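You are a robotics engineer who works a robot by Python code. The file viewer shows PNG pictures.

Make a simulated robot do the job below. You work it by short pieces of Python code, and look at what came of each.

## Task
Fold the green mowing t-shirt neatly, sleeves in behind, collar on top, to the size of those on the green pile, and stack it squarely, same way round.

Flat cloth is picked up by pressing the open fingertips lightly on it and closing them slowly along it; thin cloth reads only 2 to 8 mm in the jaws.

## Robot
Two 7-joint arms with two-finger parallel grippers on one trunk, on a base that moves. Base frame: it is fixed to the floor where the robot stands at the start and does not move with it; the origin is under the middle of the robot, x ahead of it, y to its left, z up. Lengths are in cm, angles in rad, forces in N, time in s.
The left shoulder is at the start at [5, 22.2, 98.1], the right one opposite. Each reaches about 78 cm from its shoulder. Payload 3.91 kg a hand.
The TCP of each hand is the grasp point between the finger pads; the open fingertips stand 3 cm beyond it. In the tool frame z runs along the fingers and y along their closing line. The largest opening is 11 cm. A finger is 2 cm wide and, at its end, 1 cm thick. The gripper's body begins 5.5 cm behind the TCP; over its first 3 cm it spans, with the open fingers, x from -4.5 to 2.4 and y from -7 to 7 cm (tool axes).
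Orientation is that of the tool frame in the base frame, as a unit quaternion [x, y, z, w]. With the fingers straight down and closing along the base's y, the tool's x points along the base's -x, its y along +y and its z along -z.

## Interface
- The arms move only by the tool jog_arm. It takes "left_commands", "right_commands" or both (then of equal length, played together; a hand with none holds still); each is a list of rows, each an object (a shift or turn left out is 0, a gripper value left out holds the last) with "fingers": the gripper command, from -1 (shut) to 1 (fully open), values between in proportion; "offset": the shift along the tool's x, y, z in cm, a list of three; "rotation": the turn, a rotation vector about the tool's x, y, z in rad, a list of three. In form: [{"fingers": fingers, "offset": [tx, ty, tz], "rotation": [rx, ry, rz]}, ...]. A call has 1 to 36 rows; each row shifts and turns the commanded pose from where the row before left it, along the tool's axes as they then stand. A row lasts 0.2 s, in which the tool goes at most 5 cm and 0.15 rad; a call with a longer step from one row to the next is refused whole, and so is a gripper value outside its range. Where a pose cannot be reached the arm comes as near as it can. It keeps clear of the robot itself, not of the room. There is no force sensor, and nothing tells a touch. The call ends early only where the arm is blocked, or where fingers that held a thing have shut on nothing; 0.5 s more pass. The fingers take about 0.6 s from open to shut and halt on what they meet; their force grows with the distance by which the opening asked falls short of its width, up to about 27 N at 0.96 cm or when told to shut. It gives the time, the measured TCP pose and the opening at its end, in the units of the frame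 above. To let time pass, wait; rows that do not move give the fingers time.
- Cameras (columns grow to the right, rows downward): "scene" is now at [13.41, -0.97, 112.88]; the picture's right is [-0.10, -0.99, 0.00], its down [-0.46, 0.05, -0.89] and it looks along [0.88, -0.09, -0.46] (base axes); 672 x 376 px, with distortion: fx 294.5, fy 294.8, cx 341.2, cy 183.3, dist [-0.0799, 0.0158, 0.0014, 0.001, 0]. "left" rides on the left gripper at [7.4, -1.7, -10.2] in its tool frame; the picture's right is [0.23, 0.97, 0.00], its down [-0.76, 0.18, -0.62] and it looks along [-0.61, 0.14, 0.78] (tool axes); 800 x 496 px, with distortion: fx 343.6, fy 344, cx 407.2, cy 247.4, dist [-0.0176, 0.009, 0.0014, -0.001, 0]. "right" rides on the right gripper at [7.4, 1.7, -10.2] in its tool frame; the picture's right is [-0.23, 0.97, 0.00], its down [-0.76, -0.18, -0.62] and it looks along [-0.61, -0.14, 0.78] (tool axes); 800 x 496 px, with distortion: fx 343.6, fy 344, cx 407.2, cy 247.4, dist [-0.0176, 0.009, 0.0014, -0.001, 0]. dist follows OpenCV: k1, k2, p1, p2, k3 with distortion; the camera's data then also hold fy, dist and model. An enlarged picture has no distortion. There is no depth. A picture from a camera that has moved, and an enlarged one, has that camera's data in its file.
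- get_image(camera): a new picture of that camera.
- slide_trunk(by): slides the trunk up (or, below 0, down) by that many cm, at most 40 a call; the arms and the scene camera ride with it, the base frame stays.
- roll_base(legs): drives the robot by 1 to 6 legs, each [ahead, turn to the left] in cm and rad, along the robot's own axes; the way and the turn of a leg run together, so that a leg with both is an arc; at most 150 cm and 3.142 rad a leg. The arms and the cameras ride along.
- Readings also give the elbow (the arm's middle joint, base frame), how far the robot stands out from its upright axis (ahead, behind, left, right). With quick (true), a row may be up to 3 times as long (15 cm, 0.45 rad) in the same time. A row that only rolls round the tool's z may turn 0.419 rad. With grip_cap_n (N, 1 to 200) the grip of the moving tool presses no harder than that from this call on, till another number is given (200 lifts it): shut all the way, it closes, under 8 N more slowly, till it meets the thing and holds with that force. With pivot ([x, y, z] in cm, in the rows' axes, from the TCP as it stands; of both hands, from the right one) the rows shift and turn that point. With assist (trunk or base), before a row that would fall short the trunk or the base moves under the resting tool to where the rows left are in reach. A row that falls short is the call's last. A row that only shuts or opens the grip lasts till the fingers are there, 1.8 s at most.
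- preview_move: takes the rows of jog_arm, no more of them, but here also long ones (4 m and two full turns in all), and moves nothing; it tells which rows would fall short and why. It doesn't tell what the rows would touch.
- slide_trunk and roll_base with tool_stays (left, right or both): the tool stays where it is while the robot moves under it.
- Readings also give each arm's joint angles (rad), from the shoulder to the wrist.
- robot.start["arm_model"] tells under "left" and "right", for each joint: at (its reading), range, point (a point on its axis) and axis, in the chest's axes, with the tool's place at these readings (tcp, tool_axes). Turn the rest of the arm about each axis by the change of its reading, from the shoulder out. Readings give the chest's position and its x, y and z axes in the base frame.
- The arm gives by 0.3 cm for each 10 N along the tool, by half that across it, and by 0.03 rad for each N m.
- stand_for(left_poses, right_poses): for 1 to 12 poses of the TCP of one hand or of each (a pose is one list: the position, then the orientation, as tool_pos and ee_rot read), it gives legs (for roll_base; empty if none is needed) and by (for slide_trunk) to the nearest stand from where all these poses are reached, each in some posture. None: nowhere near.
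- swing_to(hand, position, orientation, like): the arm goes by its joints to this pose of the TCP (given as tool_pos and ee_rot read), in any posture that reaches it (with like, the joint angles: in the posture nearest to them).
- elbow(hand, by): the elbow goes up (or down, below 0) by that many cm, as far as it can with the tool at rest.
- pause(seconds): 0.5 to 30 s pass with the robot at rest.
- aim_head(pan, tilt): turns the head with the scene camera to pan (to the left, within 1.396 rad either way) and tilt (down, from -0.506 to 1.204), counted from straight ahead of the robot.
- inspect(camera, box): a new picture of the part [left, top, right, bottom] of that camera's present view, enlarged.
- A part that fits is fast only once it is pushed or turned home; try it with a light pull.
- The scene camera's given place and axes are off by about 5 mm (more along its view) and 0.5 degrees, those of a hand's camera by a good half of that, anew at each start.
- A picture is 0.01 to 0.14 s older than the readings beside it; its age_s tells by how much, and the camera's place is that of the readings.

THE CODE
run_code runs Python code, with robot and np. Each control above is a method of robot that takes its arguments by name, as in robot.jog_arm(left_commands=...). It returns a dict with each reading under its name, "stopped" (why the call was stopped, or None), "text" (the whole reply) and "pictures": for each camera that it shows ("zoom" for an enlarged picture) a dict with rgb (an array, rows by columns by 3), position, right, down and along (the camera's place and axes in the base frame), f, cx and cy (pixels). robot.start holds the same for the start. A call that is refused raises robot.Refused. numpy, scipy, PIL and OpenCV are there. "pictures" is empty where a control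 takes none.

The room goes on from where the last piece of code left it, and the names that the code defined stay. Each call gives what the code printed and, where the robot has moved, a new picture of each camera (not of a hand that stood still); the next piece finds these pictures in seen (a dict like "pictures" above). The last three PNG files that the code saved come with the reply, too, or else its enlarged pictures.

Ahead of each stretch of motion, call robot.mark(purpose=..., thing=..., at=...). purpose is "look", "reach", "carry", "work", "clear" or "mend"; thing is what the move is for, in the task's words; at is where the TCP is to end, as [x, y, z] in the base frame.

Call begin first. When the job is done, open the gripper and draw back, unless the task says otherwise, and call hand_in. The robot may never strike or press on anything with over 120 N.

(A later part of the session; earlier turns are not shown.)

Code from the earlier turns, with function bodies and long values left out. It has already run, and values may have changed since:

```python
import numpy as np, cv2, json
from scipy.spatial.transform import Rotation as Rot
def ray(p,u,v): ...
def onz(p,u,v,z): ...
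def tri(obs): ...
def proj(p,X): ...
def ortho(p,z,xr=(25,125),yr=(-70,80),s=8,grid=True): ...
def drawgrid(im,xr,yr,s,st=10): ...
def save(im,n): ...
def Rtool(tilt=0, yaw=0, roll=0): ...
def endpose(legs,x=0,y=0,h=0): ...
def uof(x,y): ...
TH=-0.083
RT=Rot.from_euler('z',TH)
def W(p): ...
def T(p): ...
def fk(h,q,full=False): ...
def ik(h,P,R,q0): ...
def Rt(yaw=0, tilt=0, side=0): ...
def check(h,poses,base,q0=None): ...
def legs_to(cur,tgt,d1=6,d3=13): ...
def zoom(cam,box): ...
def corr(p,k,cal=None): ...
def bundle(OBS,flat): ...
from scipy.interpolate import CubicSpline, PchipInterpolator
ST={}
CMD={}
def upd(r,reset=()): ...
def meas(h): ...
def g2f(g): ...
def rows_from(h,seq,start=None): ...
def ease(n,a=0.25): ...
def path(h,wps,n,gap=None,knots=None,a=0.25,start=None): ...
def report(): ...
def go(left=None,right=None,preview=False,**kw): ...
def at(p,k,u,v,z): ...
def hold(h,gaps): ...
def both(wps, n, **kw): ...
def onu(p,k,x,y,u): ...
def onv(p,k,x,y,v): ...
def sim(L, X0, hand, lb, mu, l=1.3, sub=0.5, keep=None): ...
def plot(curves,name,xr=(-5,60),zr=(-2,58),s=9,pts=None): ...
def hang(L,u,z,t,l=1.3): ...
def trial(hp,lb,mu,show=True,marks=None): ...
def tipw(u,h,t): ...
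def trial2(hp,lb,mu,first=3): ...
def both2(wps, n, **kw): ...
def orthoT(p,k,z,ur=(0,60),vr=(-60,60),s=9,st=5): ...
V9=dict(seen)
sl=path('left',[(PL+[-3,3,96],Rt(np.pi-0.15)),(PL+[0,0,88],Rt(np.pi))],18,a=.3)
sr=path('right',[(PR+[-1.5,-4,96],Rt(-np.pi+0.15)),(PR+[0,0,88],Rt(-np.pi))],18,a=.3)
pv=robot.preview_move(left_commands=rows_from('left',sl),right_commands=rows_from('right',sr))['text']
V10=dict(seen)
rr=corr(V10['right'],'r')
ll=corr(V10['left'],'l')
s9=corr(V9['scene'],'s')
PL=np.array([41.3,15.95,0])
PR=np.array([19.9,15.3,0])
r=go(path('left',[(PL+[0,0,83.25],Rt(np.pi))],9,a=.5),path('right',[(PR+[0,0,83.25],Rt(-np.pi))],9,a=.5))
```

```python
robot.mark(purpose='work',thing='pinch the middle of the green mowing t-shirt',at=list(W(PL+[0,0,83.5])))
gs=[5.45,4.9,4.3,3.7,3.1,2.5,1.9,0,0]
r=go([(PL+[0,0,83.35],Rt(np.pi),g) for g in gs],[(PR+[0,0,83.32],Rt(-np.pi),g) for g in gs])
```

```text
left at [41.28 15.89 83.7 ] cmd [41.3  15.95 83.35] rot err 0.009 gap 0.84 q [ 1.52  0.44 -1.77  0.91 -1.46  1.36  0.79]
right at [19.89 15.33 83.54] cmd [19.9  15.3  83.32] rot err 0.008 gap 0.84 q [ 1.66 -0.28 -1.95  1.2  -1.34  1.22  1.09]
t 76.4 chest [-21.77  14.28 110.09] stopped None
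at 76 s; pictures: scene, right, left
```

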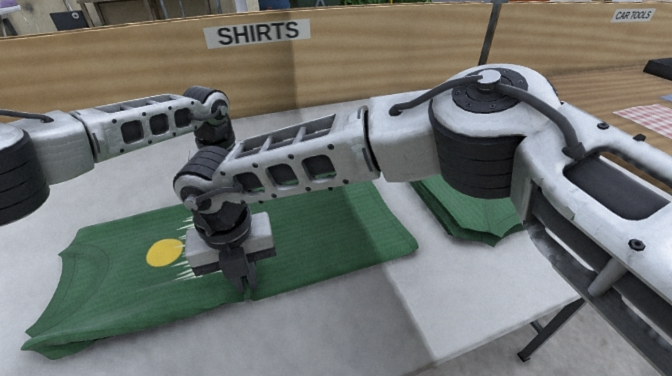

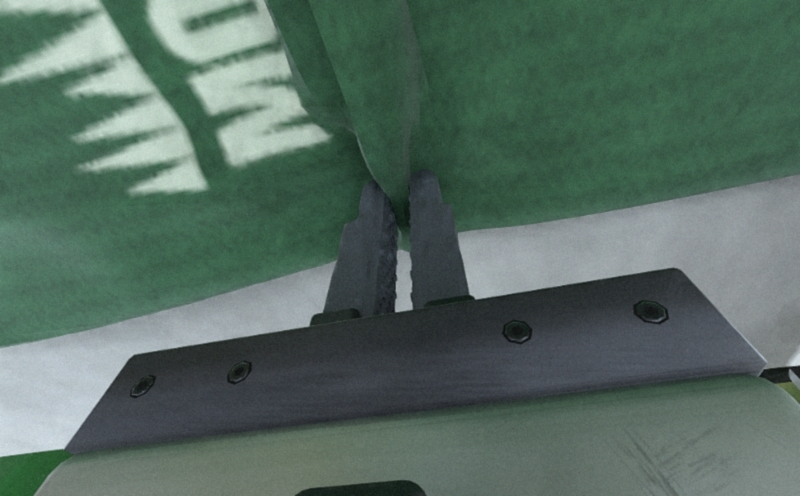

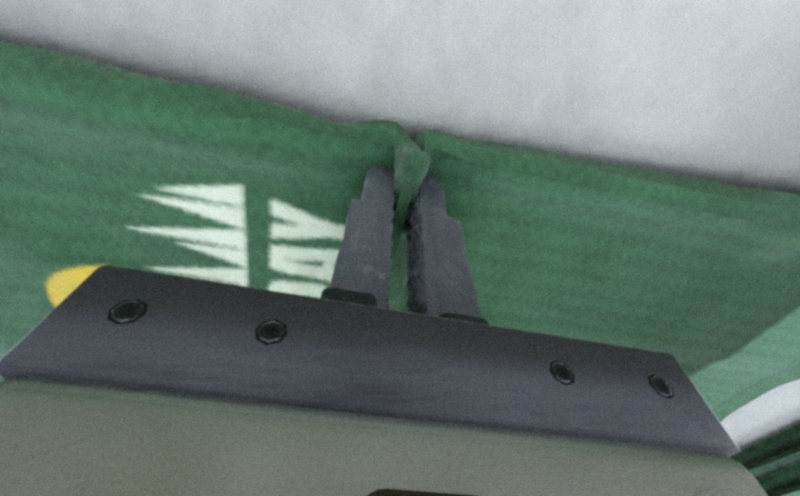

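```python
robot.mark(purpose='work',thing='fold the green mowing t-shirt in half by lifting its middle',at=list(W(PL+[-2,0,112])))
sl=path('left',[(PL+[0,0,98],Rt(np.pi)),(PL+[-1.5,0,112],Rt(np.pi,.08))],20,a=.3)
sr=path('right',[(PR+[0,0,98],Rt(-np.pi)),(PR+[-1.5,0,112],Rt(-np.pi,.08))],20,a=.3)
pv=robot.preview_move(left_commands=rows_from('left',sl),right_commands=rows_from('right',sr))['text'];print(pv)
if 'every row is in reach' in pv: r=go(sl,sr)
```

```text
every row is in reach
left at [ 39.82  15.95 112.04] cmd [ 39.8   15.95 112.  ] rot err 0.005 gap 0.82 q [ 2.01  0.39 -1.7   0.82 -1.35  1.82  0.77]
right at [ 18.41  15.33 111.96] cmd [ 18.4  15.3 112. ] rot err 0.008 gap 0.8 q [ 2.15 -0.22 -1.55  1.1  -1.08  1.68  1.03]
t 80.9 chest [-21.68  14.28 109.99] stopped None
at 81 s; pictures: scene, right, left
```

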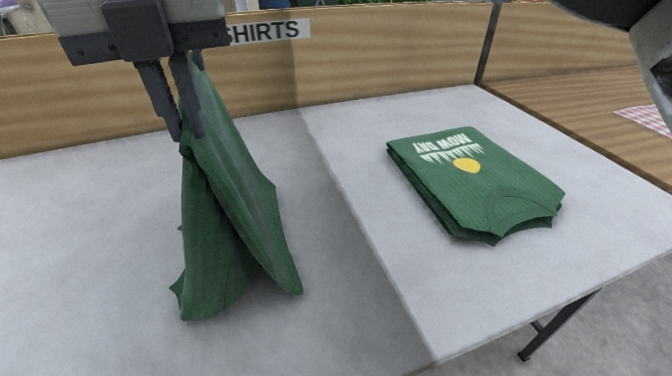

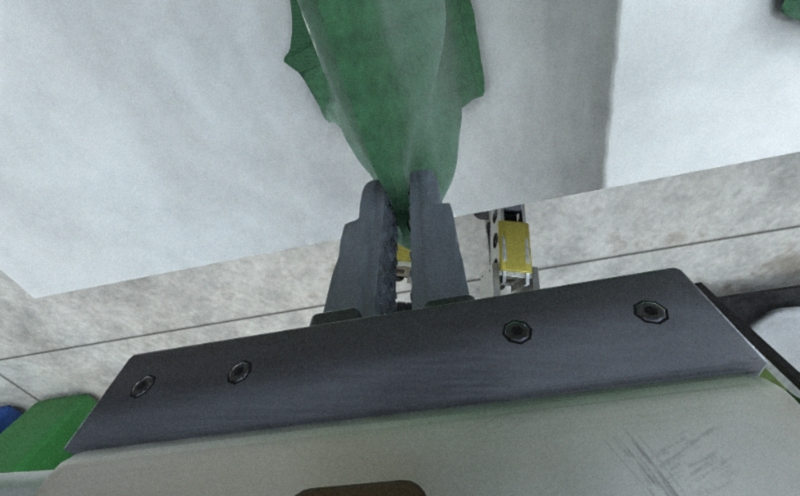

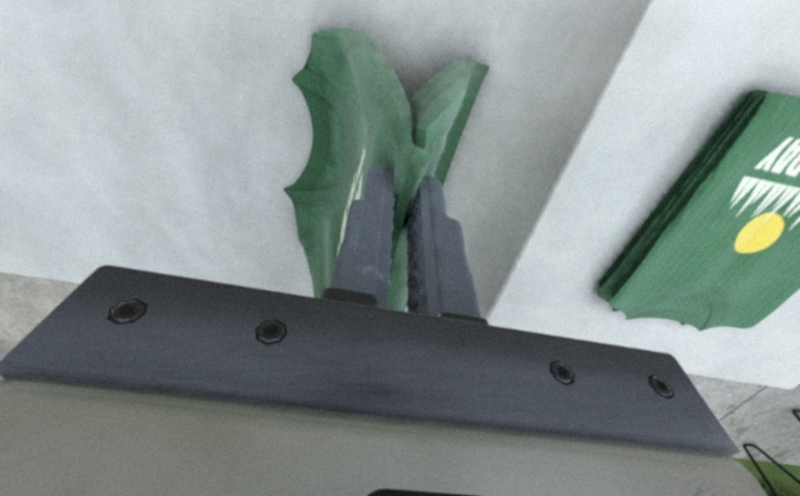

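```python
V11=dict(seen)
def br(p,g=0.65): return np.clip(255*(p['rgb']/255.)**g,0,255).astype(np.uint8)
z1=zoom('scene',[130,130,340,340]);z2=zoom('left',[250,10,520,230])
save(br(z1),'z1.png');save(br(z2),'z2.png')
s11=corr(V11['scene'],'s');l11=corr(V11['left'],'l');r11=corr(V11['right'],'r')
for n,o in [('neckN',[(s11,169,288),(l11,284,189),(r11,285,61)]),('neckF',[(s11,178,228),(l11,293,79)]),('hemF',[(s11,275,186),(l11,488,67)]),('hemN',[(s11,302,292),(r11,484,95)])]:
    x,e=tri(o);print(n,T(x),e)
```

```text
neckN [23.99 28.02 80.32] [0.08, 0.09, 0.17]
neckF [37.77 27.52 80.49] [0.04, 0.04]
hemF [43.81  6.85 80.85] [0.04, 0.04]
hemN [15.79  7.23 81.27] [0.13, 0.13]
at 81 s; pictures: z1.png, z2.png
```

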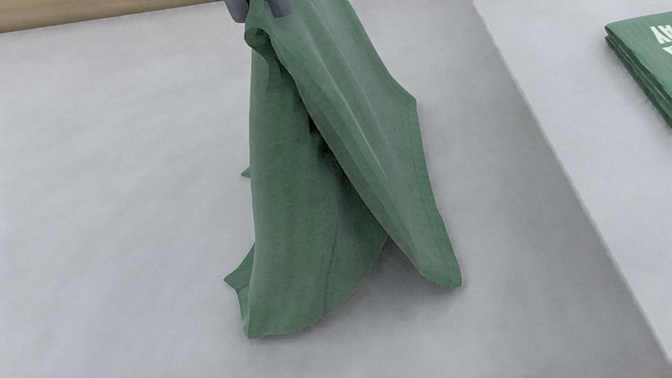

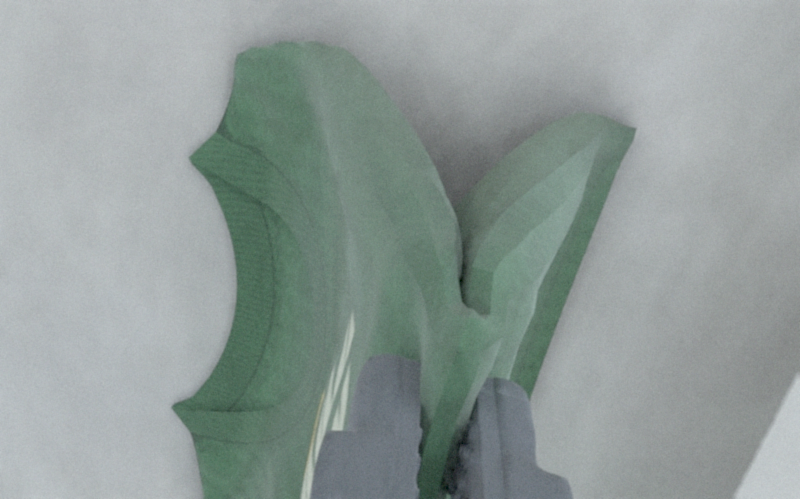

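```python
hd=ST['robot x, y, heading'][2]-TH;ch=T(ST['chest position']);ch[2]=0
f=np.array([np.cos(hd),np.sin(hd),0])
half=(PL-PR)/2;HW=np.linalg.norm(half);a0=np.arctan2(half[1],half[0]);print(hd,HW,a0)
def pair(c,ang,t,hd):
    # c: midpoint of the TCPs; ang: turn of the fold line from the pinch; t: lean along the robot's heading
    Rz=Rot.from_euler('z',ang);Tl=Rot.from_euler('z',hd)*Rot.from_euler('y',-t)*Rot.from_euler('z',-hd)
    return (np.array(c)+Rz.apply(half),Tl*Rz*Rt(np.pi)),(np.array(c)-Rz.apply(half),Tl*Rz*Rt(-np.pi))
cA=(CMD['left'][0]+CMD['right'][0])/2;cB=ch+f*38+[0,0,126.5];angB=np.pi/2+hd-a0
kn=[0,.35,.7,1];Cs=PchipInterpolator(kn,np.array([cA,cA+[-2.5,-1,9],cB*.7+cA*.3+[0,0,3.6],cB]));An=PchipInterpolator(kn,[0,.08,.7*angB,angB]);Ti=PchipInterpolator(kn,[.08,.22,.33,.38])
sl=[];sr=[]
for s_ in ease(26,.25):
    a_,b_=pair(Cs(s_),float(An(s_)),float(Ti(s_)),hd);sl.append(a_+(None,));sr.append(b_+(None,))
print(sl[-1][0],sr[-1][0])
pv=robot.preview_move(left_commands=rows_from('left',sl),right_commands=rows_from('right',sr))['text'];print(pv)
robot.mark(purpose='carry',thing='folded green mowing t-shirt to the green pile',at=list(W([48,-26.3,88.5])))
if 'every row is in reach' in pv: r=go(sl,sr)
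```

```text
-0.33799999999999997 10.704934609795615 0.030364496284222595
[ 17.72  11.78 126.5 ] [ 10.62  -8.42 126.5 ]
every row is in reach
left at [ 17.75  11.7  126.55] cmd [ 17.72  11.78 126.5 ] rot err 0.004 gap 0.78 q [ 2.56  0.49 -1.66  1.55 -1.03  1.77  2.62]
right at [ 10.61  -8.45 126.48] cmd [ 10.62  -8.42 126.5 ] rot err 0.002 gap 0.74 q [ 2.49  0.51 -1.56  1.56 -1.09  1.83 -0.41]
t 87.0 chest [-21.7   14.26 109.94] stopped None
at 87 s; pictures: scene, right, left
```

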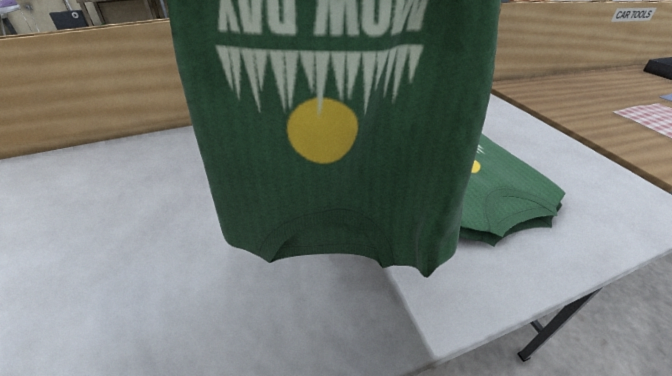

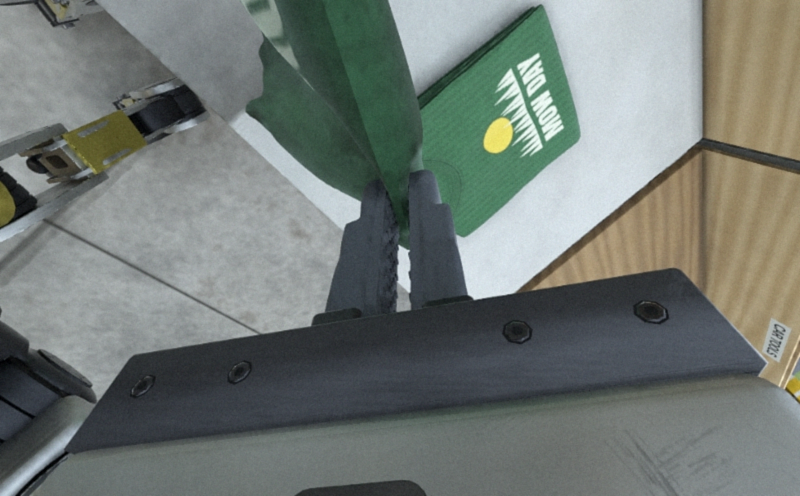

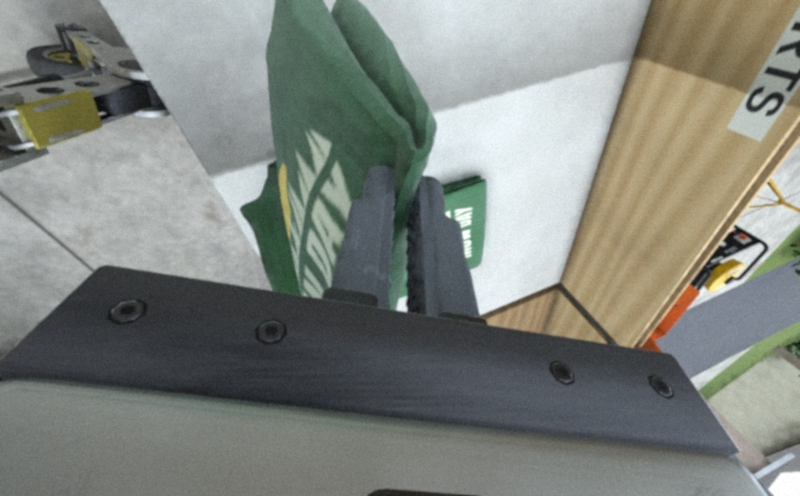

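```python
V12=dict(seen)
z1=zoom('scene',[200,170,490,300]);z2=zoom('left',[220,0,460,300]);z3=zoom('right',[220,0,460,260])
save(br(z1),'z1.png');save(br(z2),'z2.png');save(br(z3),'z3.png')
s12=corr(V12['scene'],'s');l12=corr(V12['left'],'l');r12=corr(V12['right'],'r')
for n,o in [('corner R',[(s12,427,277),(l12,241,208),(r12,245,110)]),('neck R',[(s12,384,267),(l12,269,163)])]:
    x,e=tri(o);print(n,T(x),e)
```

```text
corner R [ 5.21 -5.87 93.62] [0.08, 0.05, 0.03]
neck R [10.46 -3.19 89.67] [0.24, 0.24]
at 88 s; pictures: z1.png, z2.png, z3.png
```

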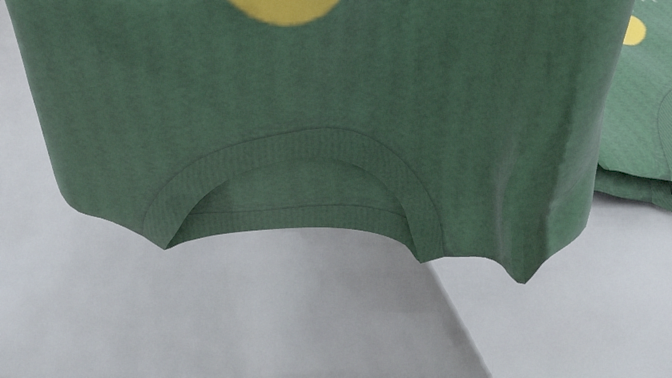

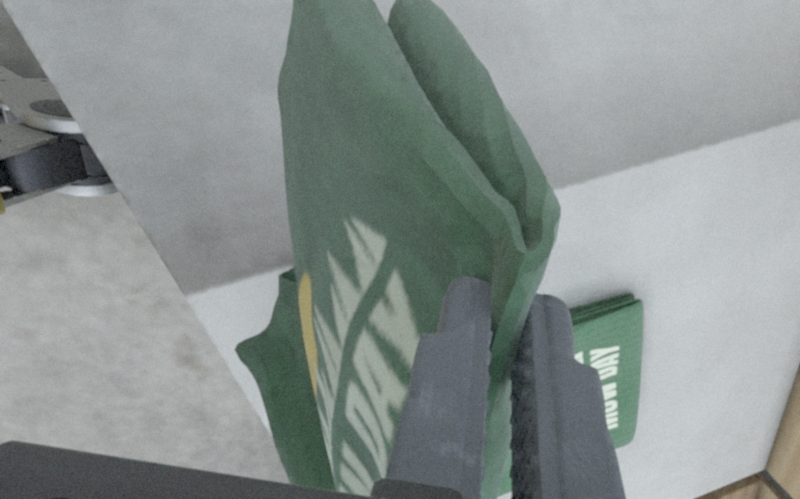

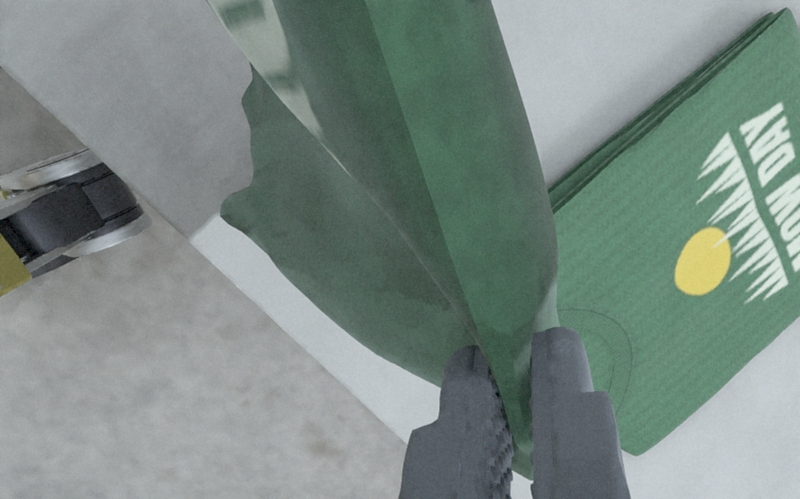

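```python
cur=ST['robot x, y, heading']
for dv in(0,-8,-16,-24):
  for u,t in((48,0.15),(48,0.0),(54,.3)):
    r=robot.stand_for(left_poses=[list(W([u,-26.3+dv,88.5]))+list((RT*Rt(1.5*np.pi,t)).as_quat()),list(W([16,-26.3+dv,124]))+list((RT*Rt(1.5*np.pi,.4)).as_quat())],right_poses=[list(W([u,-47.7+dv,88.5]))+list((RT*Rt(-.5*np.pi,t)).as_quat()),list(W([16,-47.7+dv,124]))+list((RT*Rt(-.5*np.pi,.4)).as_quat())])
    if r['legs'] is None: print(dv,u,t,None);continue
    e=endpose(r['legs'],*cur);print(dv,u,t,T([e[0],e[1],0])[:2],round(e[2]-TH,2),r['by'])
print(ST['stands out'])
```

```text
0 48 0.15 None
0 48 0.0 None
0 54 0.3 None
-8 48 0.15 None
-8 48 0.0 None
-8 54 0.3 None
-16 48 0.15 None
-16 48 0.0 None
-16 54 0.3 None
-24 48 0.15 None
-24 48 0.0 None
-24 54 0.3 None
[41.0, 29.0, 41.0, 41.0]
at 88 s; pictures: scene
```

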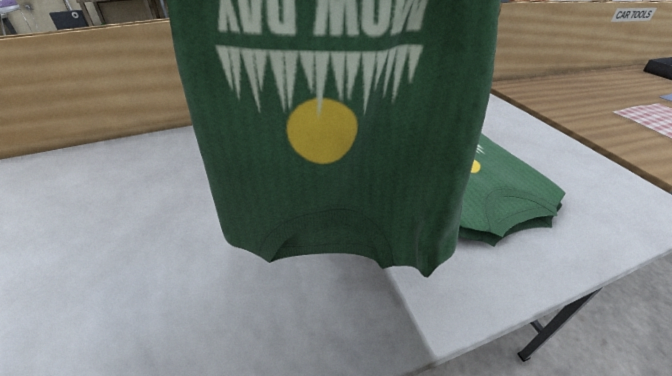

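```python
res=set()
for hand in('left','right'):
  for u in (20,35,48,58,66):
    for v in (-40,-55,-70,-85,-100):
        r=robot.stand_for(**{hand+'_poses':[list(W([u,v,100]))+list((RT*Rt(np.pi,.8,-.3)).as_quat())]})
        if r['legs'] is None: continue
        e=endpose(r['legs'],*cur);tt=T([e[0],e[1],0]);res.add((round(float(tt[1]),1),round(float(tt[0]),1),round(float(e[2]-TH),2),r['by']))
for x in sorted(res): print(x)
l12=corr(V12['left'],'l');r12=corr(V12['right'],'r')
print('wheel',T(onz(l12,55,62,8)),T(onz(r12,62,10,8)))
print('table foot',T(onz(corr(V12['scene'],'s'),523,358,0)))
z1=zoom('left',[0,0,240,170]);z2=zoom('right',[0,0,260,240])
save(br(z1),'z1.png');save(br(z2),'z2.png')
```

```text
(-118.7, -4.8, -0.34, 0.0)
(-116.2, -12.0, -0.34, 0.0)
(-106.6, -16.5, 1.23, 0.0)
(-97.1, -21.0, -0.34, 0.0)
(-97.1, -21.0, 1.23, 0.0)
(-87.5, -25.7, -0.34, 0.0)
(-87.5, -25.7, 1.23, 0.0)
(-77.9, -30.3, -0.34, 0.0)
(-56.7, -22.9, -0.34, 0.0)
(-56.7, -22.9, 0.71, 0.0)
(-49.6, -20.3, -1.39, 0.0)
(-49.6, -20.3, -0.86, 0.0)
(-49.6, -20.3, -0.34, 0.0)
(-49.6, -20.3, 0.71, 0.0)
(-49.6, -20.3, 1.23, 0.0)
(-42.5, -17.8, -0.34, 0.0)
(-42.5, -17.8, -0.08, 0.0)
(-40.1, -24.9, -0.34, 0.0)
(-35.5, -15.3, 0.18, 0.0)
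(-28.4, -12.9, -0.86, -20.0)
(-28.4, -12.9, -0.08, 0.0)
(-25.9, -19.9, -0.6, 0.0)
(-25.9, -19.9, -0.34, 0.0)
(-25.9, -19.9, 0.71, 0.0)
(-21.3, -10.4, -1.39, -20.0)
(-21.3, -10.4, 0.71, -20.0)
(-21.3, -10.4, 1.23, -20.0)
(-18.8, -17.5, -0.34, 0.0)
(-16.3, -24.5, -0.34, 0.0)
(-11.8, -15.0, -0.08, 0.0)
(-11.8, -15.0, 0.19, 0.0)
(-9.3, -22.1, -0.34, 0.0)
(-2.2, -19.6, -0.08, 0.0)
(4.9, -17.1, -0.34, 0.0)
(4.9, -17.1, 0.19, 0.0)
(14.4, -21.7, -0.34, 0.0)
wheel [-37.87   0.59   8.  ] [-21.3   27.05   8.  ]
table foot [  6.43 -72.05   0.  ]
at 88 s; pictures: scene, z1.png, z2.png
```

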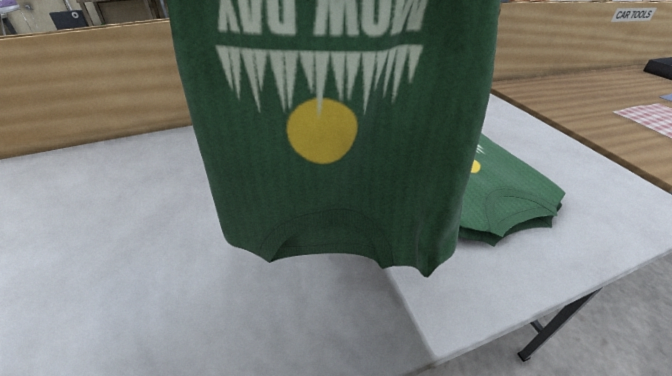

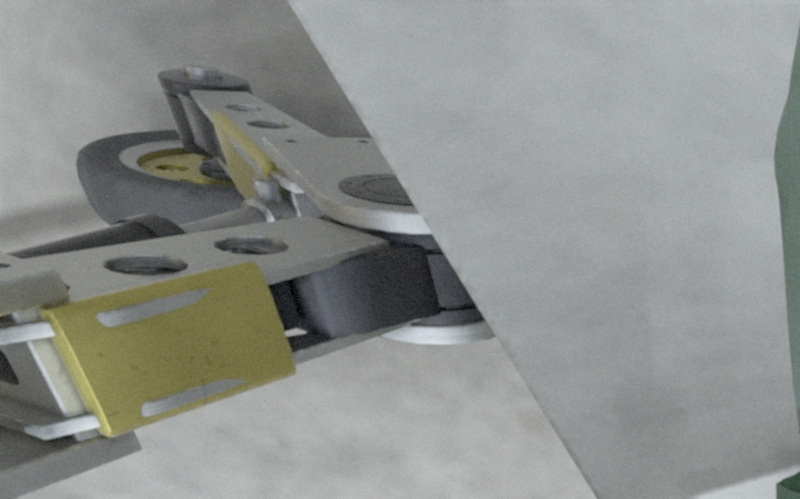

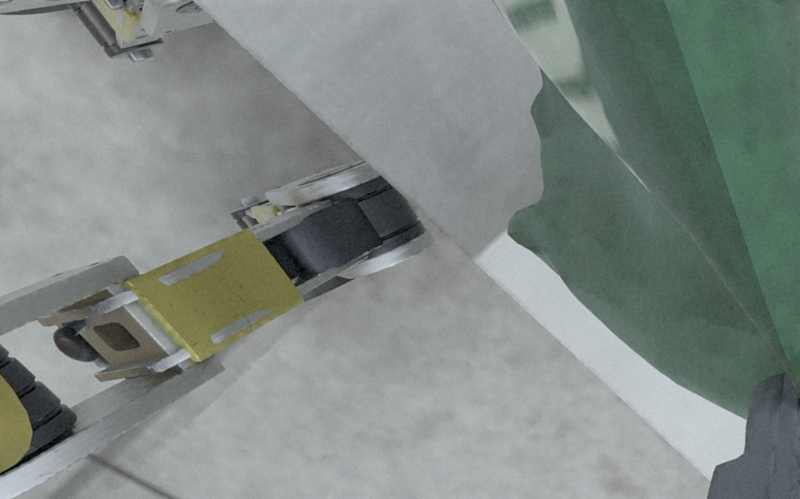

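```python
tg=W([-16,-35.5,0]);legs=legs_to(cur,[tg[0],tg[1],TH],0.0,11);print(legs)
robot.mark(purpose='carry',thing='folded green mowing t-shirt to the green pile',at=list(W([48,-26.3,88.5])))
r=robot.roll_base(legs=legs);upd(r,('left','right'));report();c_=ST['robot x, y, heading'];print(T([c_[0],c_[1],0]),c_[2]-TH,r['stopped'])
```

```text
[[0.0, -1.2611077879857289], [42.887465100724945, 0.0], [11, 1.5991077879857287]]
left at [ 22.12 -26.95 126.46] cmd [ 22.12 -26.95 126.46] rot err 0.000 gap 0.76 q [ 2.56  0.5  -1.67  1.55 -1.03  1.77  2.63]
right at [ 20.95 -48.3  126.49] cmd [ 20.95 -48.3  126.49] rot err 0.000 gap 0.68 q [ 2.48  0.5  -1.56  1.56 -1.09  1.84 -0.42]
t 97.2 chest [-16.41 -35.61 109.94] stopped None
[-16.76 -35.58   0.  ] -0.048 None
at 97 s; pictures: scene, right, left
```

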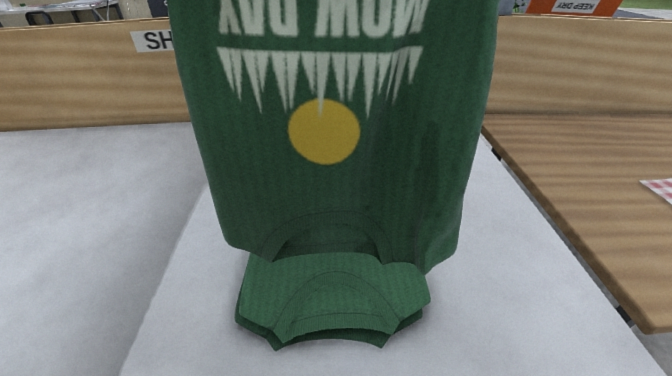

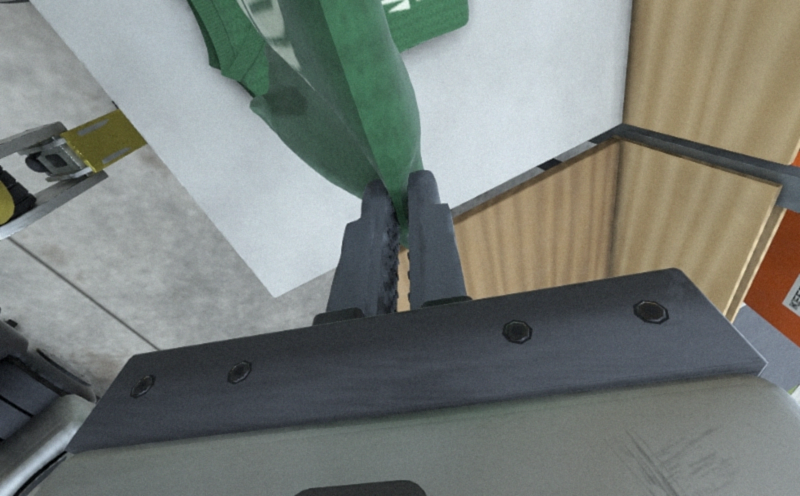

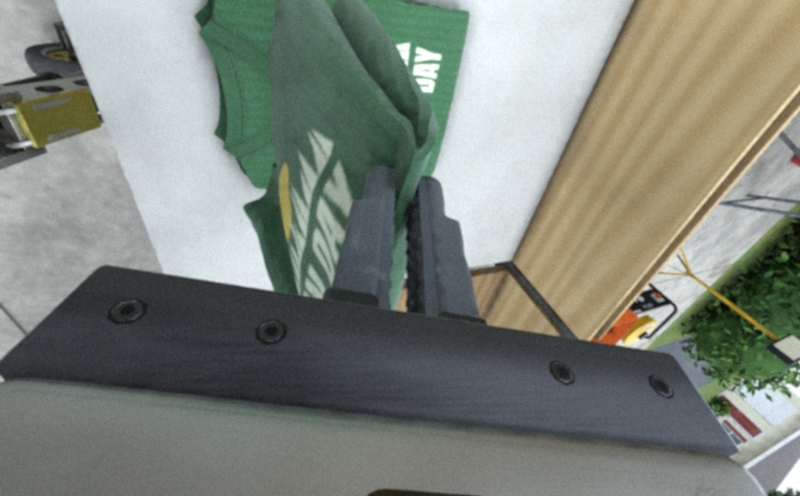

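```python
V13=dict(seen);s13=corr(V13['scene'],'s');l13=corr(V13['left'],'l');r13=corr(V13['right'],'r')
z1=zoom('scene',[215,220,475,366]);save(br(z1),'z1.png');zs=corr(z1,'s')
z2=zoom('left',[170,0,490,240]);save(br(z2),'z2.png')
for n,o in [('pile neckL',[(s13,283,343),(l13,200,33)]),('pile neckR',[(s13,391,337),(l13,222,142)]),('pile shR',[(s13,430,300),(l13,262,187)]),('corner R',[(s13,424,275),(l13,244,208),(r13,250,106)]),('neck R',[(s13,383,264),(l13,274,163)])]:
    x,e=tri(o);print(n,T(x),e)
print('far',T(onz(l13,468,12,83.4)),T(onz(r13,468,20,83.6)))
print('hang neckL',onu(V13['scene'],'s',272,262,20),onu(V13['scene'],'s',383,264,19),'sides',onu(V13['scene'],'s',226,240,21),onu(V13['scene'],'s',457,250,21),onu(V13['scene'],'s',170,0,22.5),onu(V13['scene'],'s',498,0,22))
```

```text
pile neckL [ 13.4  -29.58  82.11] [0.03, 0.03]
pile neckR [ 13.61 -44.12  81.09] [0.33, 0.33]
pile shR [ 18.17 -50.92  82.54] [0.02, 0.02]
corner R [ 15.6  -47.31  93.42] [0.09, 0.13, 0.12]
neck R [ 20.06 -43.37  89.42] [0.18, 0.18]
far [ 48.49 -23.33  83.4 ] [ 48.6  -49.76  83.6 ]
hang neckL [ 20.   -28.75  91.23] [ 19.   -43.18  91.1 ] sides [ 21.   -23.37  94.74] [ 21.   -54.    90.52] [ 22.5  -24.78 120.71] [ 22.   -50.39 120.52]
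at 98 s; pictures: z1.png, z2.png
```

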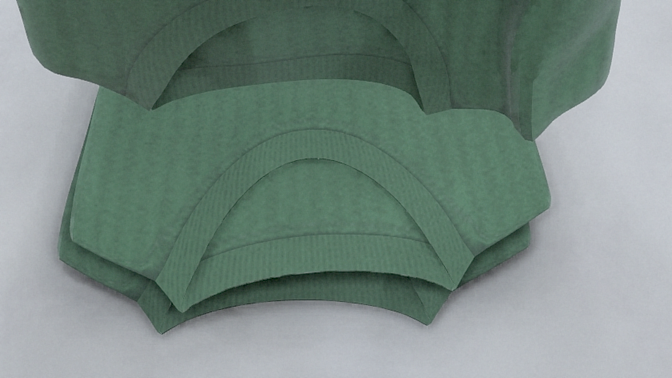

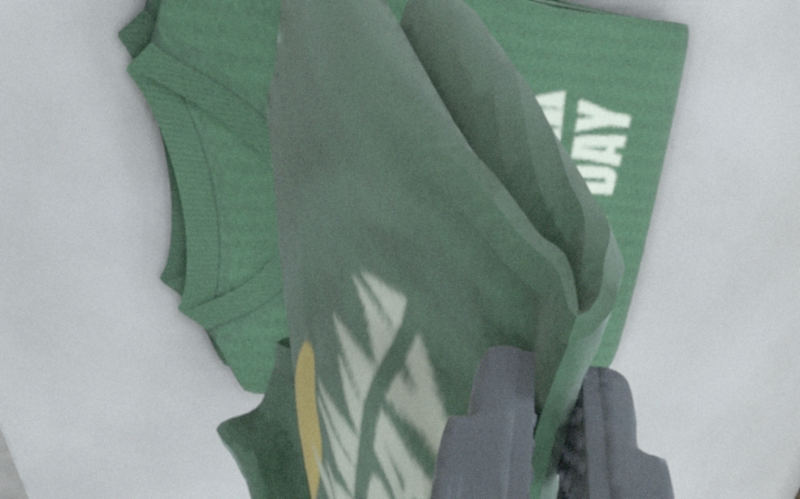

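```python
print(T(l13['position']),T(r13['position']))
for x,y in[(275,15),(278,0),(322,0),(333,10),(345,0),(362,5),(395,50),(428,108),(437,128),(415,146)]:
    print((x,y),[onv(V13['left'],'l',x,y,v) for v in(-23,-24.5,-26)])
for x,y in[(380,0),(395,45),(415,100),(421,150),(325,0),(345,90),(240,0),(265,35)]:
    print((x,y),[onv(V13['right'],'r',x,y,v) for v in(-40,-45,-49)])
```

```text
[ 17.61 -19.62 135.31] [ 19.52 -40.92 136.76]
(275, 15) [array([ 19.71, -23.  , 110.39]), array([ 20.65, -24.5 ,  99.33]), array([ 21.58, -26.  ,  88.27])]
(278, 0) [array([ 20.6 , -23.  , 103.28]), array([ 21.92, -24.5 ,  89.06]), array([ 23.25, -26.  ,  74.84])]
(322, 0) [array([ 24.59, -23.  ,  99.14]), array([ 27.69, -24.5 ,  83.08]), array([ 30.79, -26.  ,  67.03])]
(333, 10) [array([ 24.33, -23.  , 104.72]), array([ 27.31, -24.5 ,  91.13]), array([ 30.29, -26.  ,  77.55])]
(345, 0) [array([ 27.29, -23.  ,  96.33]), array([ 31.58, -24.5 ,  79.03]), array([ 35.87, -26.  ,  61.73])]
(362, 5) [array([ 28.34, -23.  ,  98.48]), array([ 33.1 , -24.5 ,  82.13]), array([ 37.86, -26.  ,  65.78])]
(395, 50) [array([ 24.83, -23.  , 116.92]), array([ 28.03, -24.5 , 108.76]), array([ 31.24, -26.  , 100.59])]
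(428, 108) [array([ 22.88, -23.  , 125.32]), array([ 25.22, -24.5 , 120.89]), array([ 27.56, -26.  , 116.45])]
(437, 128) [array([ 22.43, -23.  , 126.93]), array([ 24.57, -24.5 , 123.21]), array([ 26.71, -26.  , 119.49])]
(415, 146) [array([ 21.27, -23.  , 128.07]), array([ 22.9 , -24.5 , 124.85]), array([ 24.53, -26.  , 121.63])]
(380, 0) [array([ 13.24, -40.  , 156.44]), array([ 47.47, -45.  ,  49.21]), array([ 74.85, -49.  , -36.57])]
(395, 45) [array([ 17.56, -40.  , 142.82]), array([ 28.23, -45.  , 109.81]), array([ 36.77, -49.  ,  83.4 ])]
(415, 100) [array([ 18.52, -40.  , 139.77]), array([ 24.  , -45.  , 123.36]), array([ 28.38, -49.  , 110.23])]
(421, 150) [array([ 18.9 , -40.  , 138.78]), array([ 22.27, -45.  , 127.79]), array([ 24.97, -49.  , 118.99])]
(325, 0) [array([-14.07, -40.  , 314.5 ]), array([ 168.92,  -45.  , -653.67]), array([  315.31,   -49.  , -1428.21])]
(345, 90) [array([ 18.84, -40.  , 141.29]), array([ 22.58, -45.  , 116.62]), array([ 25.58, -49.  ,  96.89])]
(240, 0) [array([ 19.71, -40.  , 119.1 ]), array([ 18.7, -45. , 215.3]), array([ 17.89, -49.  , 292.27])]
(265, 35) [array([ 18.53, -40.  , 176.05]), array([ 23.94, -45.  , -37.97]), array([  28.27,  -49.  , -209.18])]
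at 98 s; pictures: none, as the robot has not moved
```

```python
ANG=np.pi/2-a0;VC=-37.0
def tip2(u,z,t,v=None): return np.array([u-3*np.sin(t),VC if v is None else v,z+3*np.cos(t)])
def lay(wps,n,a=.25,gap=None):
    L_=[];R_=[]
    for w in wps:
        a_,b_=pair(tip2(*w),ANG,w[2],0);L_.append(a_);R_.append(b_)
    c0=(CMD['left'][0]+CMD['right'][0])/2;cs=np.array([c0]+[tip2(*w) for w in wps]);d=np.r_[0,np.cumsum(np.linalg.norm(np.diff(cs,axis=0),axis=1)+1e-3)];kn=d/d[-1]
    return path('left',L_,n,knots=kn,a=a,gap=gap),path('right',R_,n,knots=kn,a=a,gap=gap)
def pgo(sl,sr,**kw):
    pv=robot.preview_move(left_commands=rows_from('left',sl),right_commands=rows_from('right',sr))['text'];print(pv)
    if 'every row is in reach' in pv: return go(sl,sr,**kw)
sl,sr=lay([(16,122,.35),(12.3,119.5,.3),(11.7,116.3,.25)],16,.35)
r=pgo(sl,sr)
```

```text
every row is in reach
left at [ 10.94 -26.28 119.15] cmd [ 10.96 -26.3  119.21] rot err 0.006 gap 0.76 q [ 2.62  0.64 -1.6   2.02 -0.81  1.7   3.  ]
right at [ 10.93 -47.72 119.21] cmd [ 10.96 -47.7  119.21] rot err 0.003 gap 0.68 q [ 2.49  0.65 -1.49  2.   -0.87  1.75 -0.14]
t 101.8 chest [-16.41 -35.59 109.9 ] stopped None
at 102 s; pictures: scene, right, left
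```

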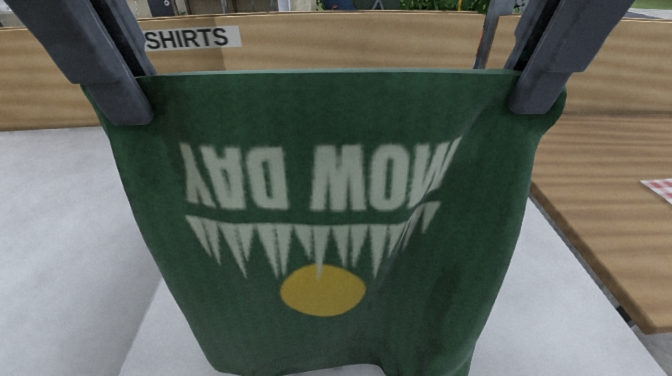

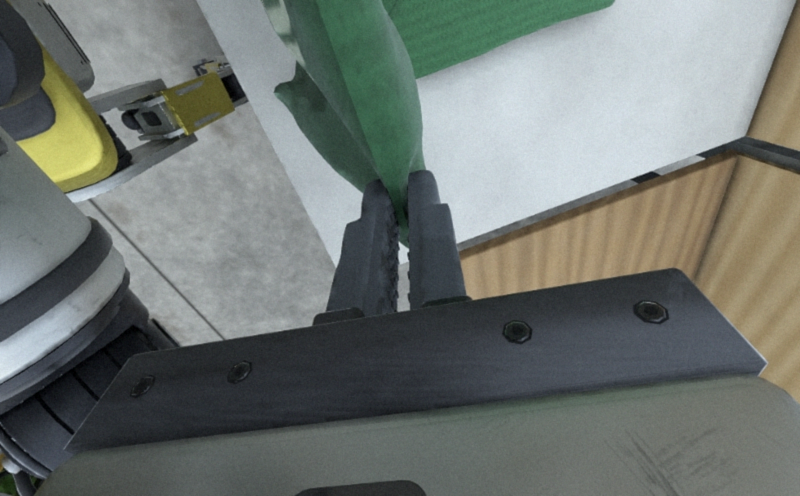

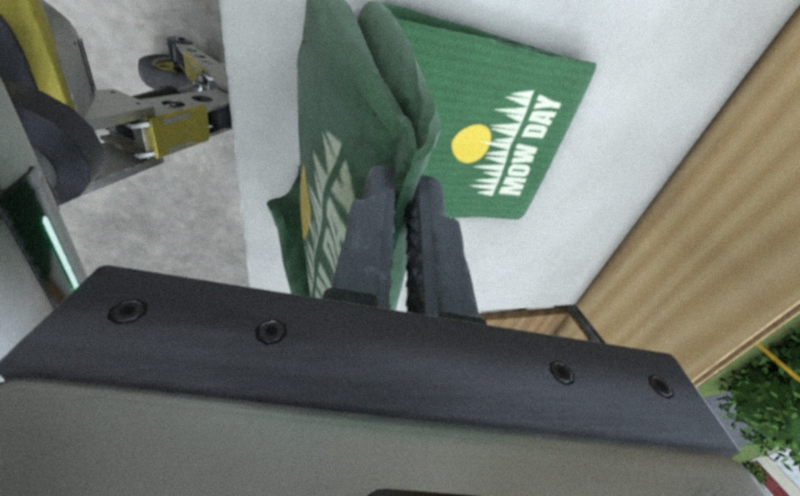

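```python
V14=dict(seen);l14=corr(V14['left'],'l');r14=corr(V14['right'],'r')
for x,y in[(372,2),(360,15),(385,8),(305,20),(345,2)]:
    print((x,y),[T(onz(l14,x,y,z)) for z in(84,86,92)])
print('pile corner px',proj(l14,[W([17.3,-23.3,83.3]),W([13.3,-29.7,82.3]),W([48.4,-23.3,83.4])]))
print('R',[T(onz(r14,400,45,z)) for z in(85,95,105)],T(onz(r14,415,79,83.6)))
z2=zoom('left',[280,0,460,140]);save(br(z2),'z2.png')
```

```text
(372, 2) [array([ 15.66, -22.03,  84.  ]), array([ 15.28, -21.91,  86.  ]), array([ 14.14, -21.53,  92.  ])]
(360, 15) [array([ 14.52, -23.43,  84.  ]), array([ 14.19, -23.24,  86.  ]), array([ 13.2 , -22.68,  92.  ])]
(385, 8) [array([ 17.16, -22.32,  84.  ]), array([ 16.71, -22.18,  86.  ]), array([ 15.37, -21.76,  92.  ])]
(305, 20) [array([  8.78, -24.88,  84.  ]), array([  8.71, -24.63,  86.  ]), array([  8.5 , -23.86,  92.  ])]
(345, 2) [array([ 12.81, -22.55,  84.  ]), array([ 12.56, -22.4 ,  86.  ]), array([ 11.8 , -21.95,  92.  ])]
pile corner px [[383.59  17.76]
 [342.22  70.8 ]
 [595.52  63.12]]
R [array([ 19.65, -46.42,  85.  ]), array([ 17.59, -45.07,  95.  ]), array([ 15.54, -43.73, 105.  ])] [ 20.76 -50.76  83.6 ]
at 103 s; pictures: z2.png
```

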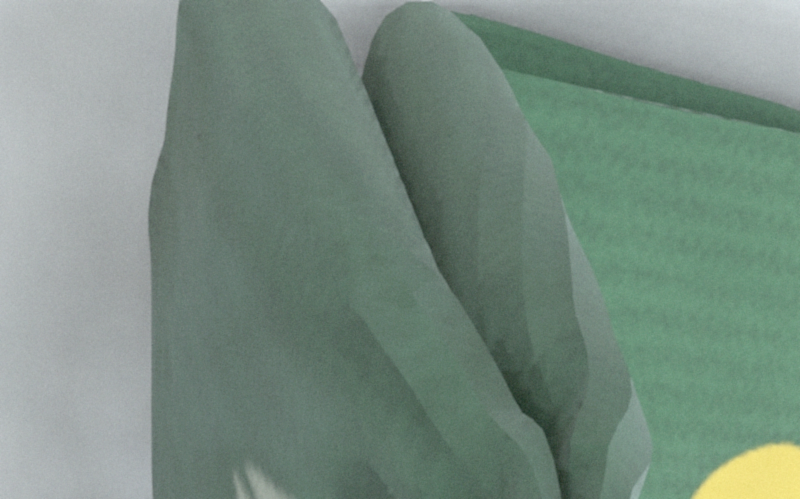

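```python
sl,sr=lay([(12.6,114,.22,-37.3),(20,109,.15,-37.3),(30.5,101.5,.08,-37.2),(38,95.5,.1,-37.0)],22,.25)
r=pgo(sl,sr)
```

```text
every row is in reach
left at [ 37.71 -26.25  98.5 ] cmd [ 37.7  -26.3   98.49] rot err 0.002 gap 0.74 q [ 1.96  0.41 -1.94  1.34 -1.26  1.4   2.45]
right at [ 37.73 -47.71  98.48] cmd [ 37.7  -47.7   98.49] rot err 0.004 gap 0.68 q [ 1.87  0.33 -1.82  1.24 -1.33  1.46 -0.72]
t 107.8 chest [-16.41 -35.6  109.9 ] stopped None
at 108 s; pictures: scene, right, left
```

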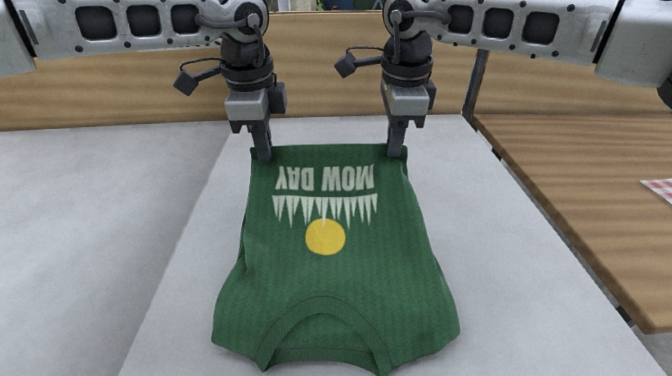

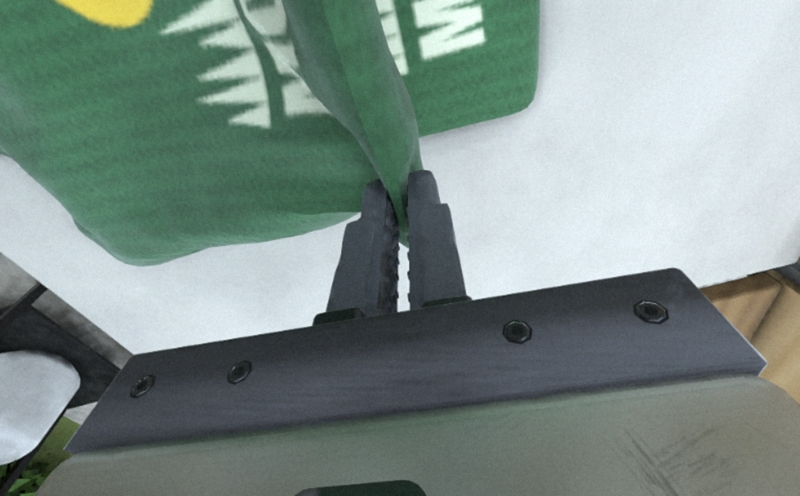

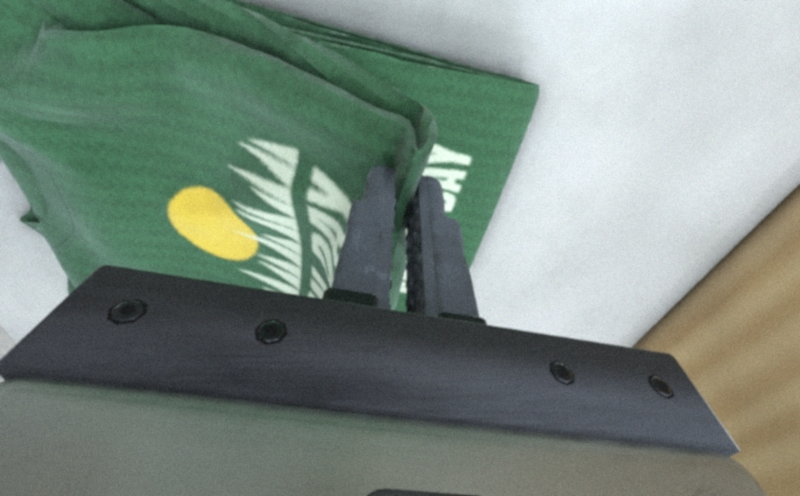

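```python
V15=dict(seen);s15=corr(V15['scene'],'s');l15=corr(V15['left'],'l');r15=corr(V15['right'],'r')
z1=zoom('scene',[190,230,480,376]);save(br(z1),'z1.png')
z2=zoom('left',[0,0,330,200]);save(br(z2),'z2.png')
z3=zoom('right',[0,90,380,300]);save(br(z3),'z3.png')
for z in(83,85,87):
    print(z,[T(onz(s15,x,y,z))[:2] for x,y in[(211,340),(216,300),(241,250),(459,333),(453,298),(433,255),(264,371),(386,376)]])
for n,o in [('neckR',[(s15,386,377),(l15,20,220)]),('shR',[(s15,459,333),(r15,135,265)])]:
    x,e=tri(o);print(n,T(x),e)
```

```text
83 [array([ 13.7 , -19.96]), array([ 19.57, -19.16]), array([ 28.79, -21.09]), array([ 12.82, -53.34]), array([ 17.98, -54.26]), array([ 25.93, -53.54]), array([  9.65, -27.6 ]), array([  8.32, -42.57])]
85 [array([ 12.83, -20.78]), array([ 18.41, -20.02]), array([ 27.18, -21.85]), array([ 12. , -52.5]), array([ 16.9 , -53.37]), array([ 24.45, -52.69]), array([  8.99, -28.05]), array([  7.72, -42.26])]
87 [array([ 11.97, -21.6 ]), array([ 17.26, -20.88]), array([ 25.56, -22.62]), array([ 11.18, -51.66]), array([ 15.82, -52.48]), array([ 22.98, -51.84]), array([  8.32, -28.49]), array([  7.13, -41.96])]
neckR [  8.7  -42.57  80.67] [0.38, 0.38]
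shR [ 12.85 -53.57  83.08] [0.24, 0.24]
at 108 s; pictures: z1.png, z2.png, z3.png
```

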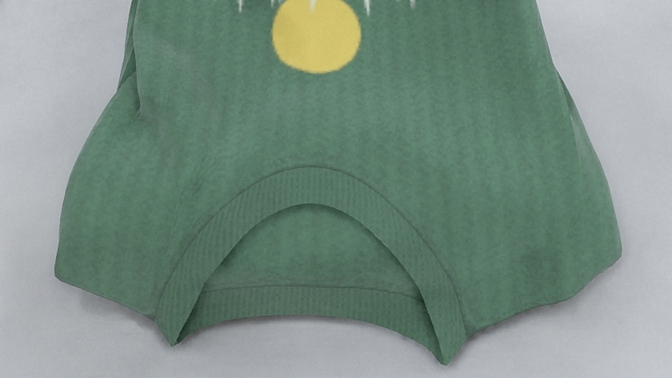

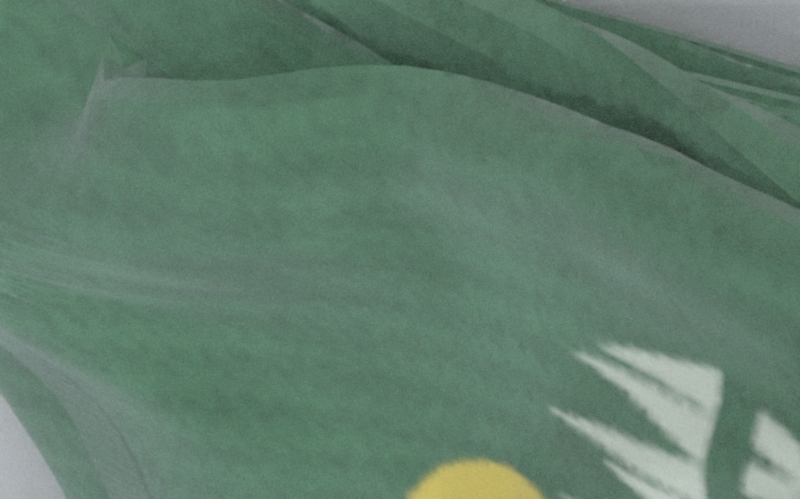

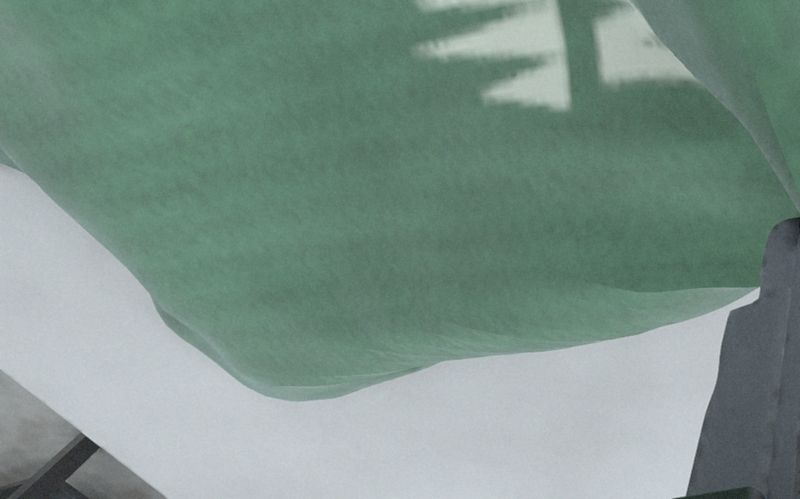

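```python
sl,sr=lay([(43,91,.15,-37.0),(47.2,86.6,.22,-37.0)],14,.35)
r=pgo(sl,sr)
```

```text
every row is in reach
left at [ 46.62 -26.22  89.57] cmd [ 46.55 -26.3   89.53] rot err 0.004 gap 0.76 q [ 1.71  0.23 -1.98  0.92 -1.38  1.19  2.25]
right at [ 46.51 -47.75  89.56] cmd [ 46.55 -47.7   89.53] rot err 0.003 gap 0.68 q [ 1.64  0.12 -1.85  0.76 -1.45  1.25 -0.95]
t 111.7 chest [-16.44 -35.6  109.9 ] stopped None
at 112 s; pictures: scene, right, left
```

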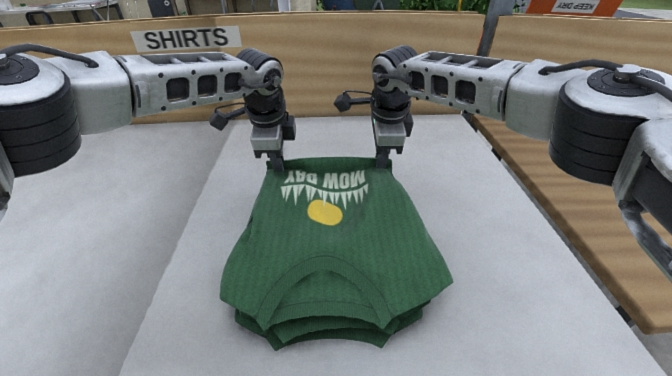

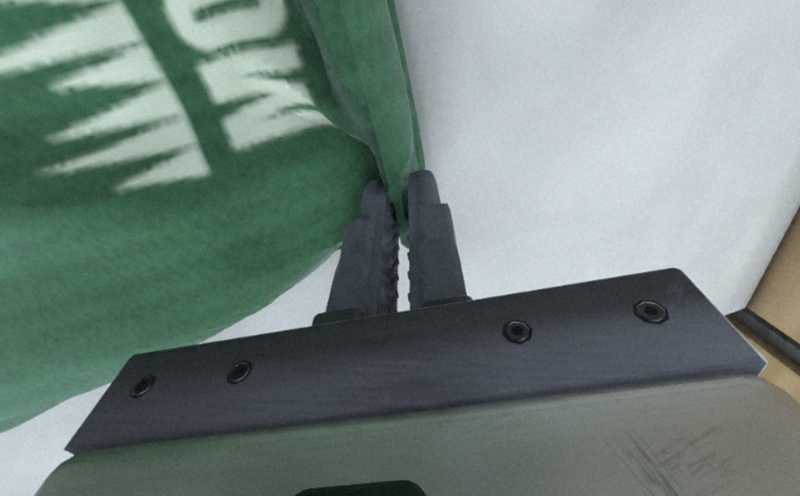

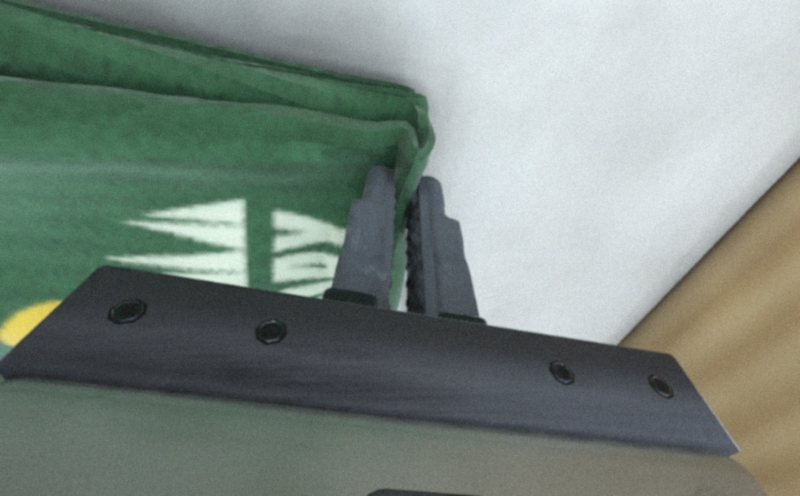

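```python
V16=dict(seen);s16=corr(V16['scene'],'s')
z1=zoom('scene',[200,210,470,362]);save(br(z1),'z1.png')
z2=zoom('scene',[230,130,440,240]);save(br(z2),'z2.png')
save(orthoT(V16['scene'],'s',85.5,(5,55),(-62,-12),14),'o1.png')
```

```text
at 112 s; pictures: z1.png, z2.png, o1.png
```

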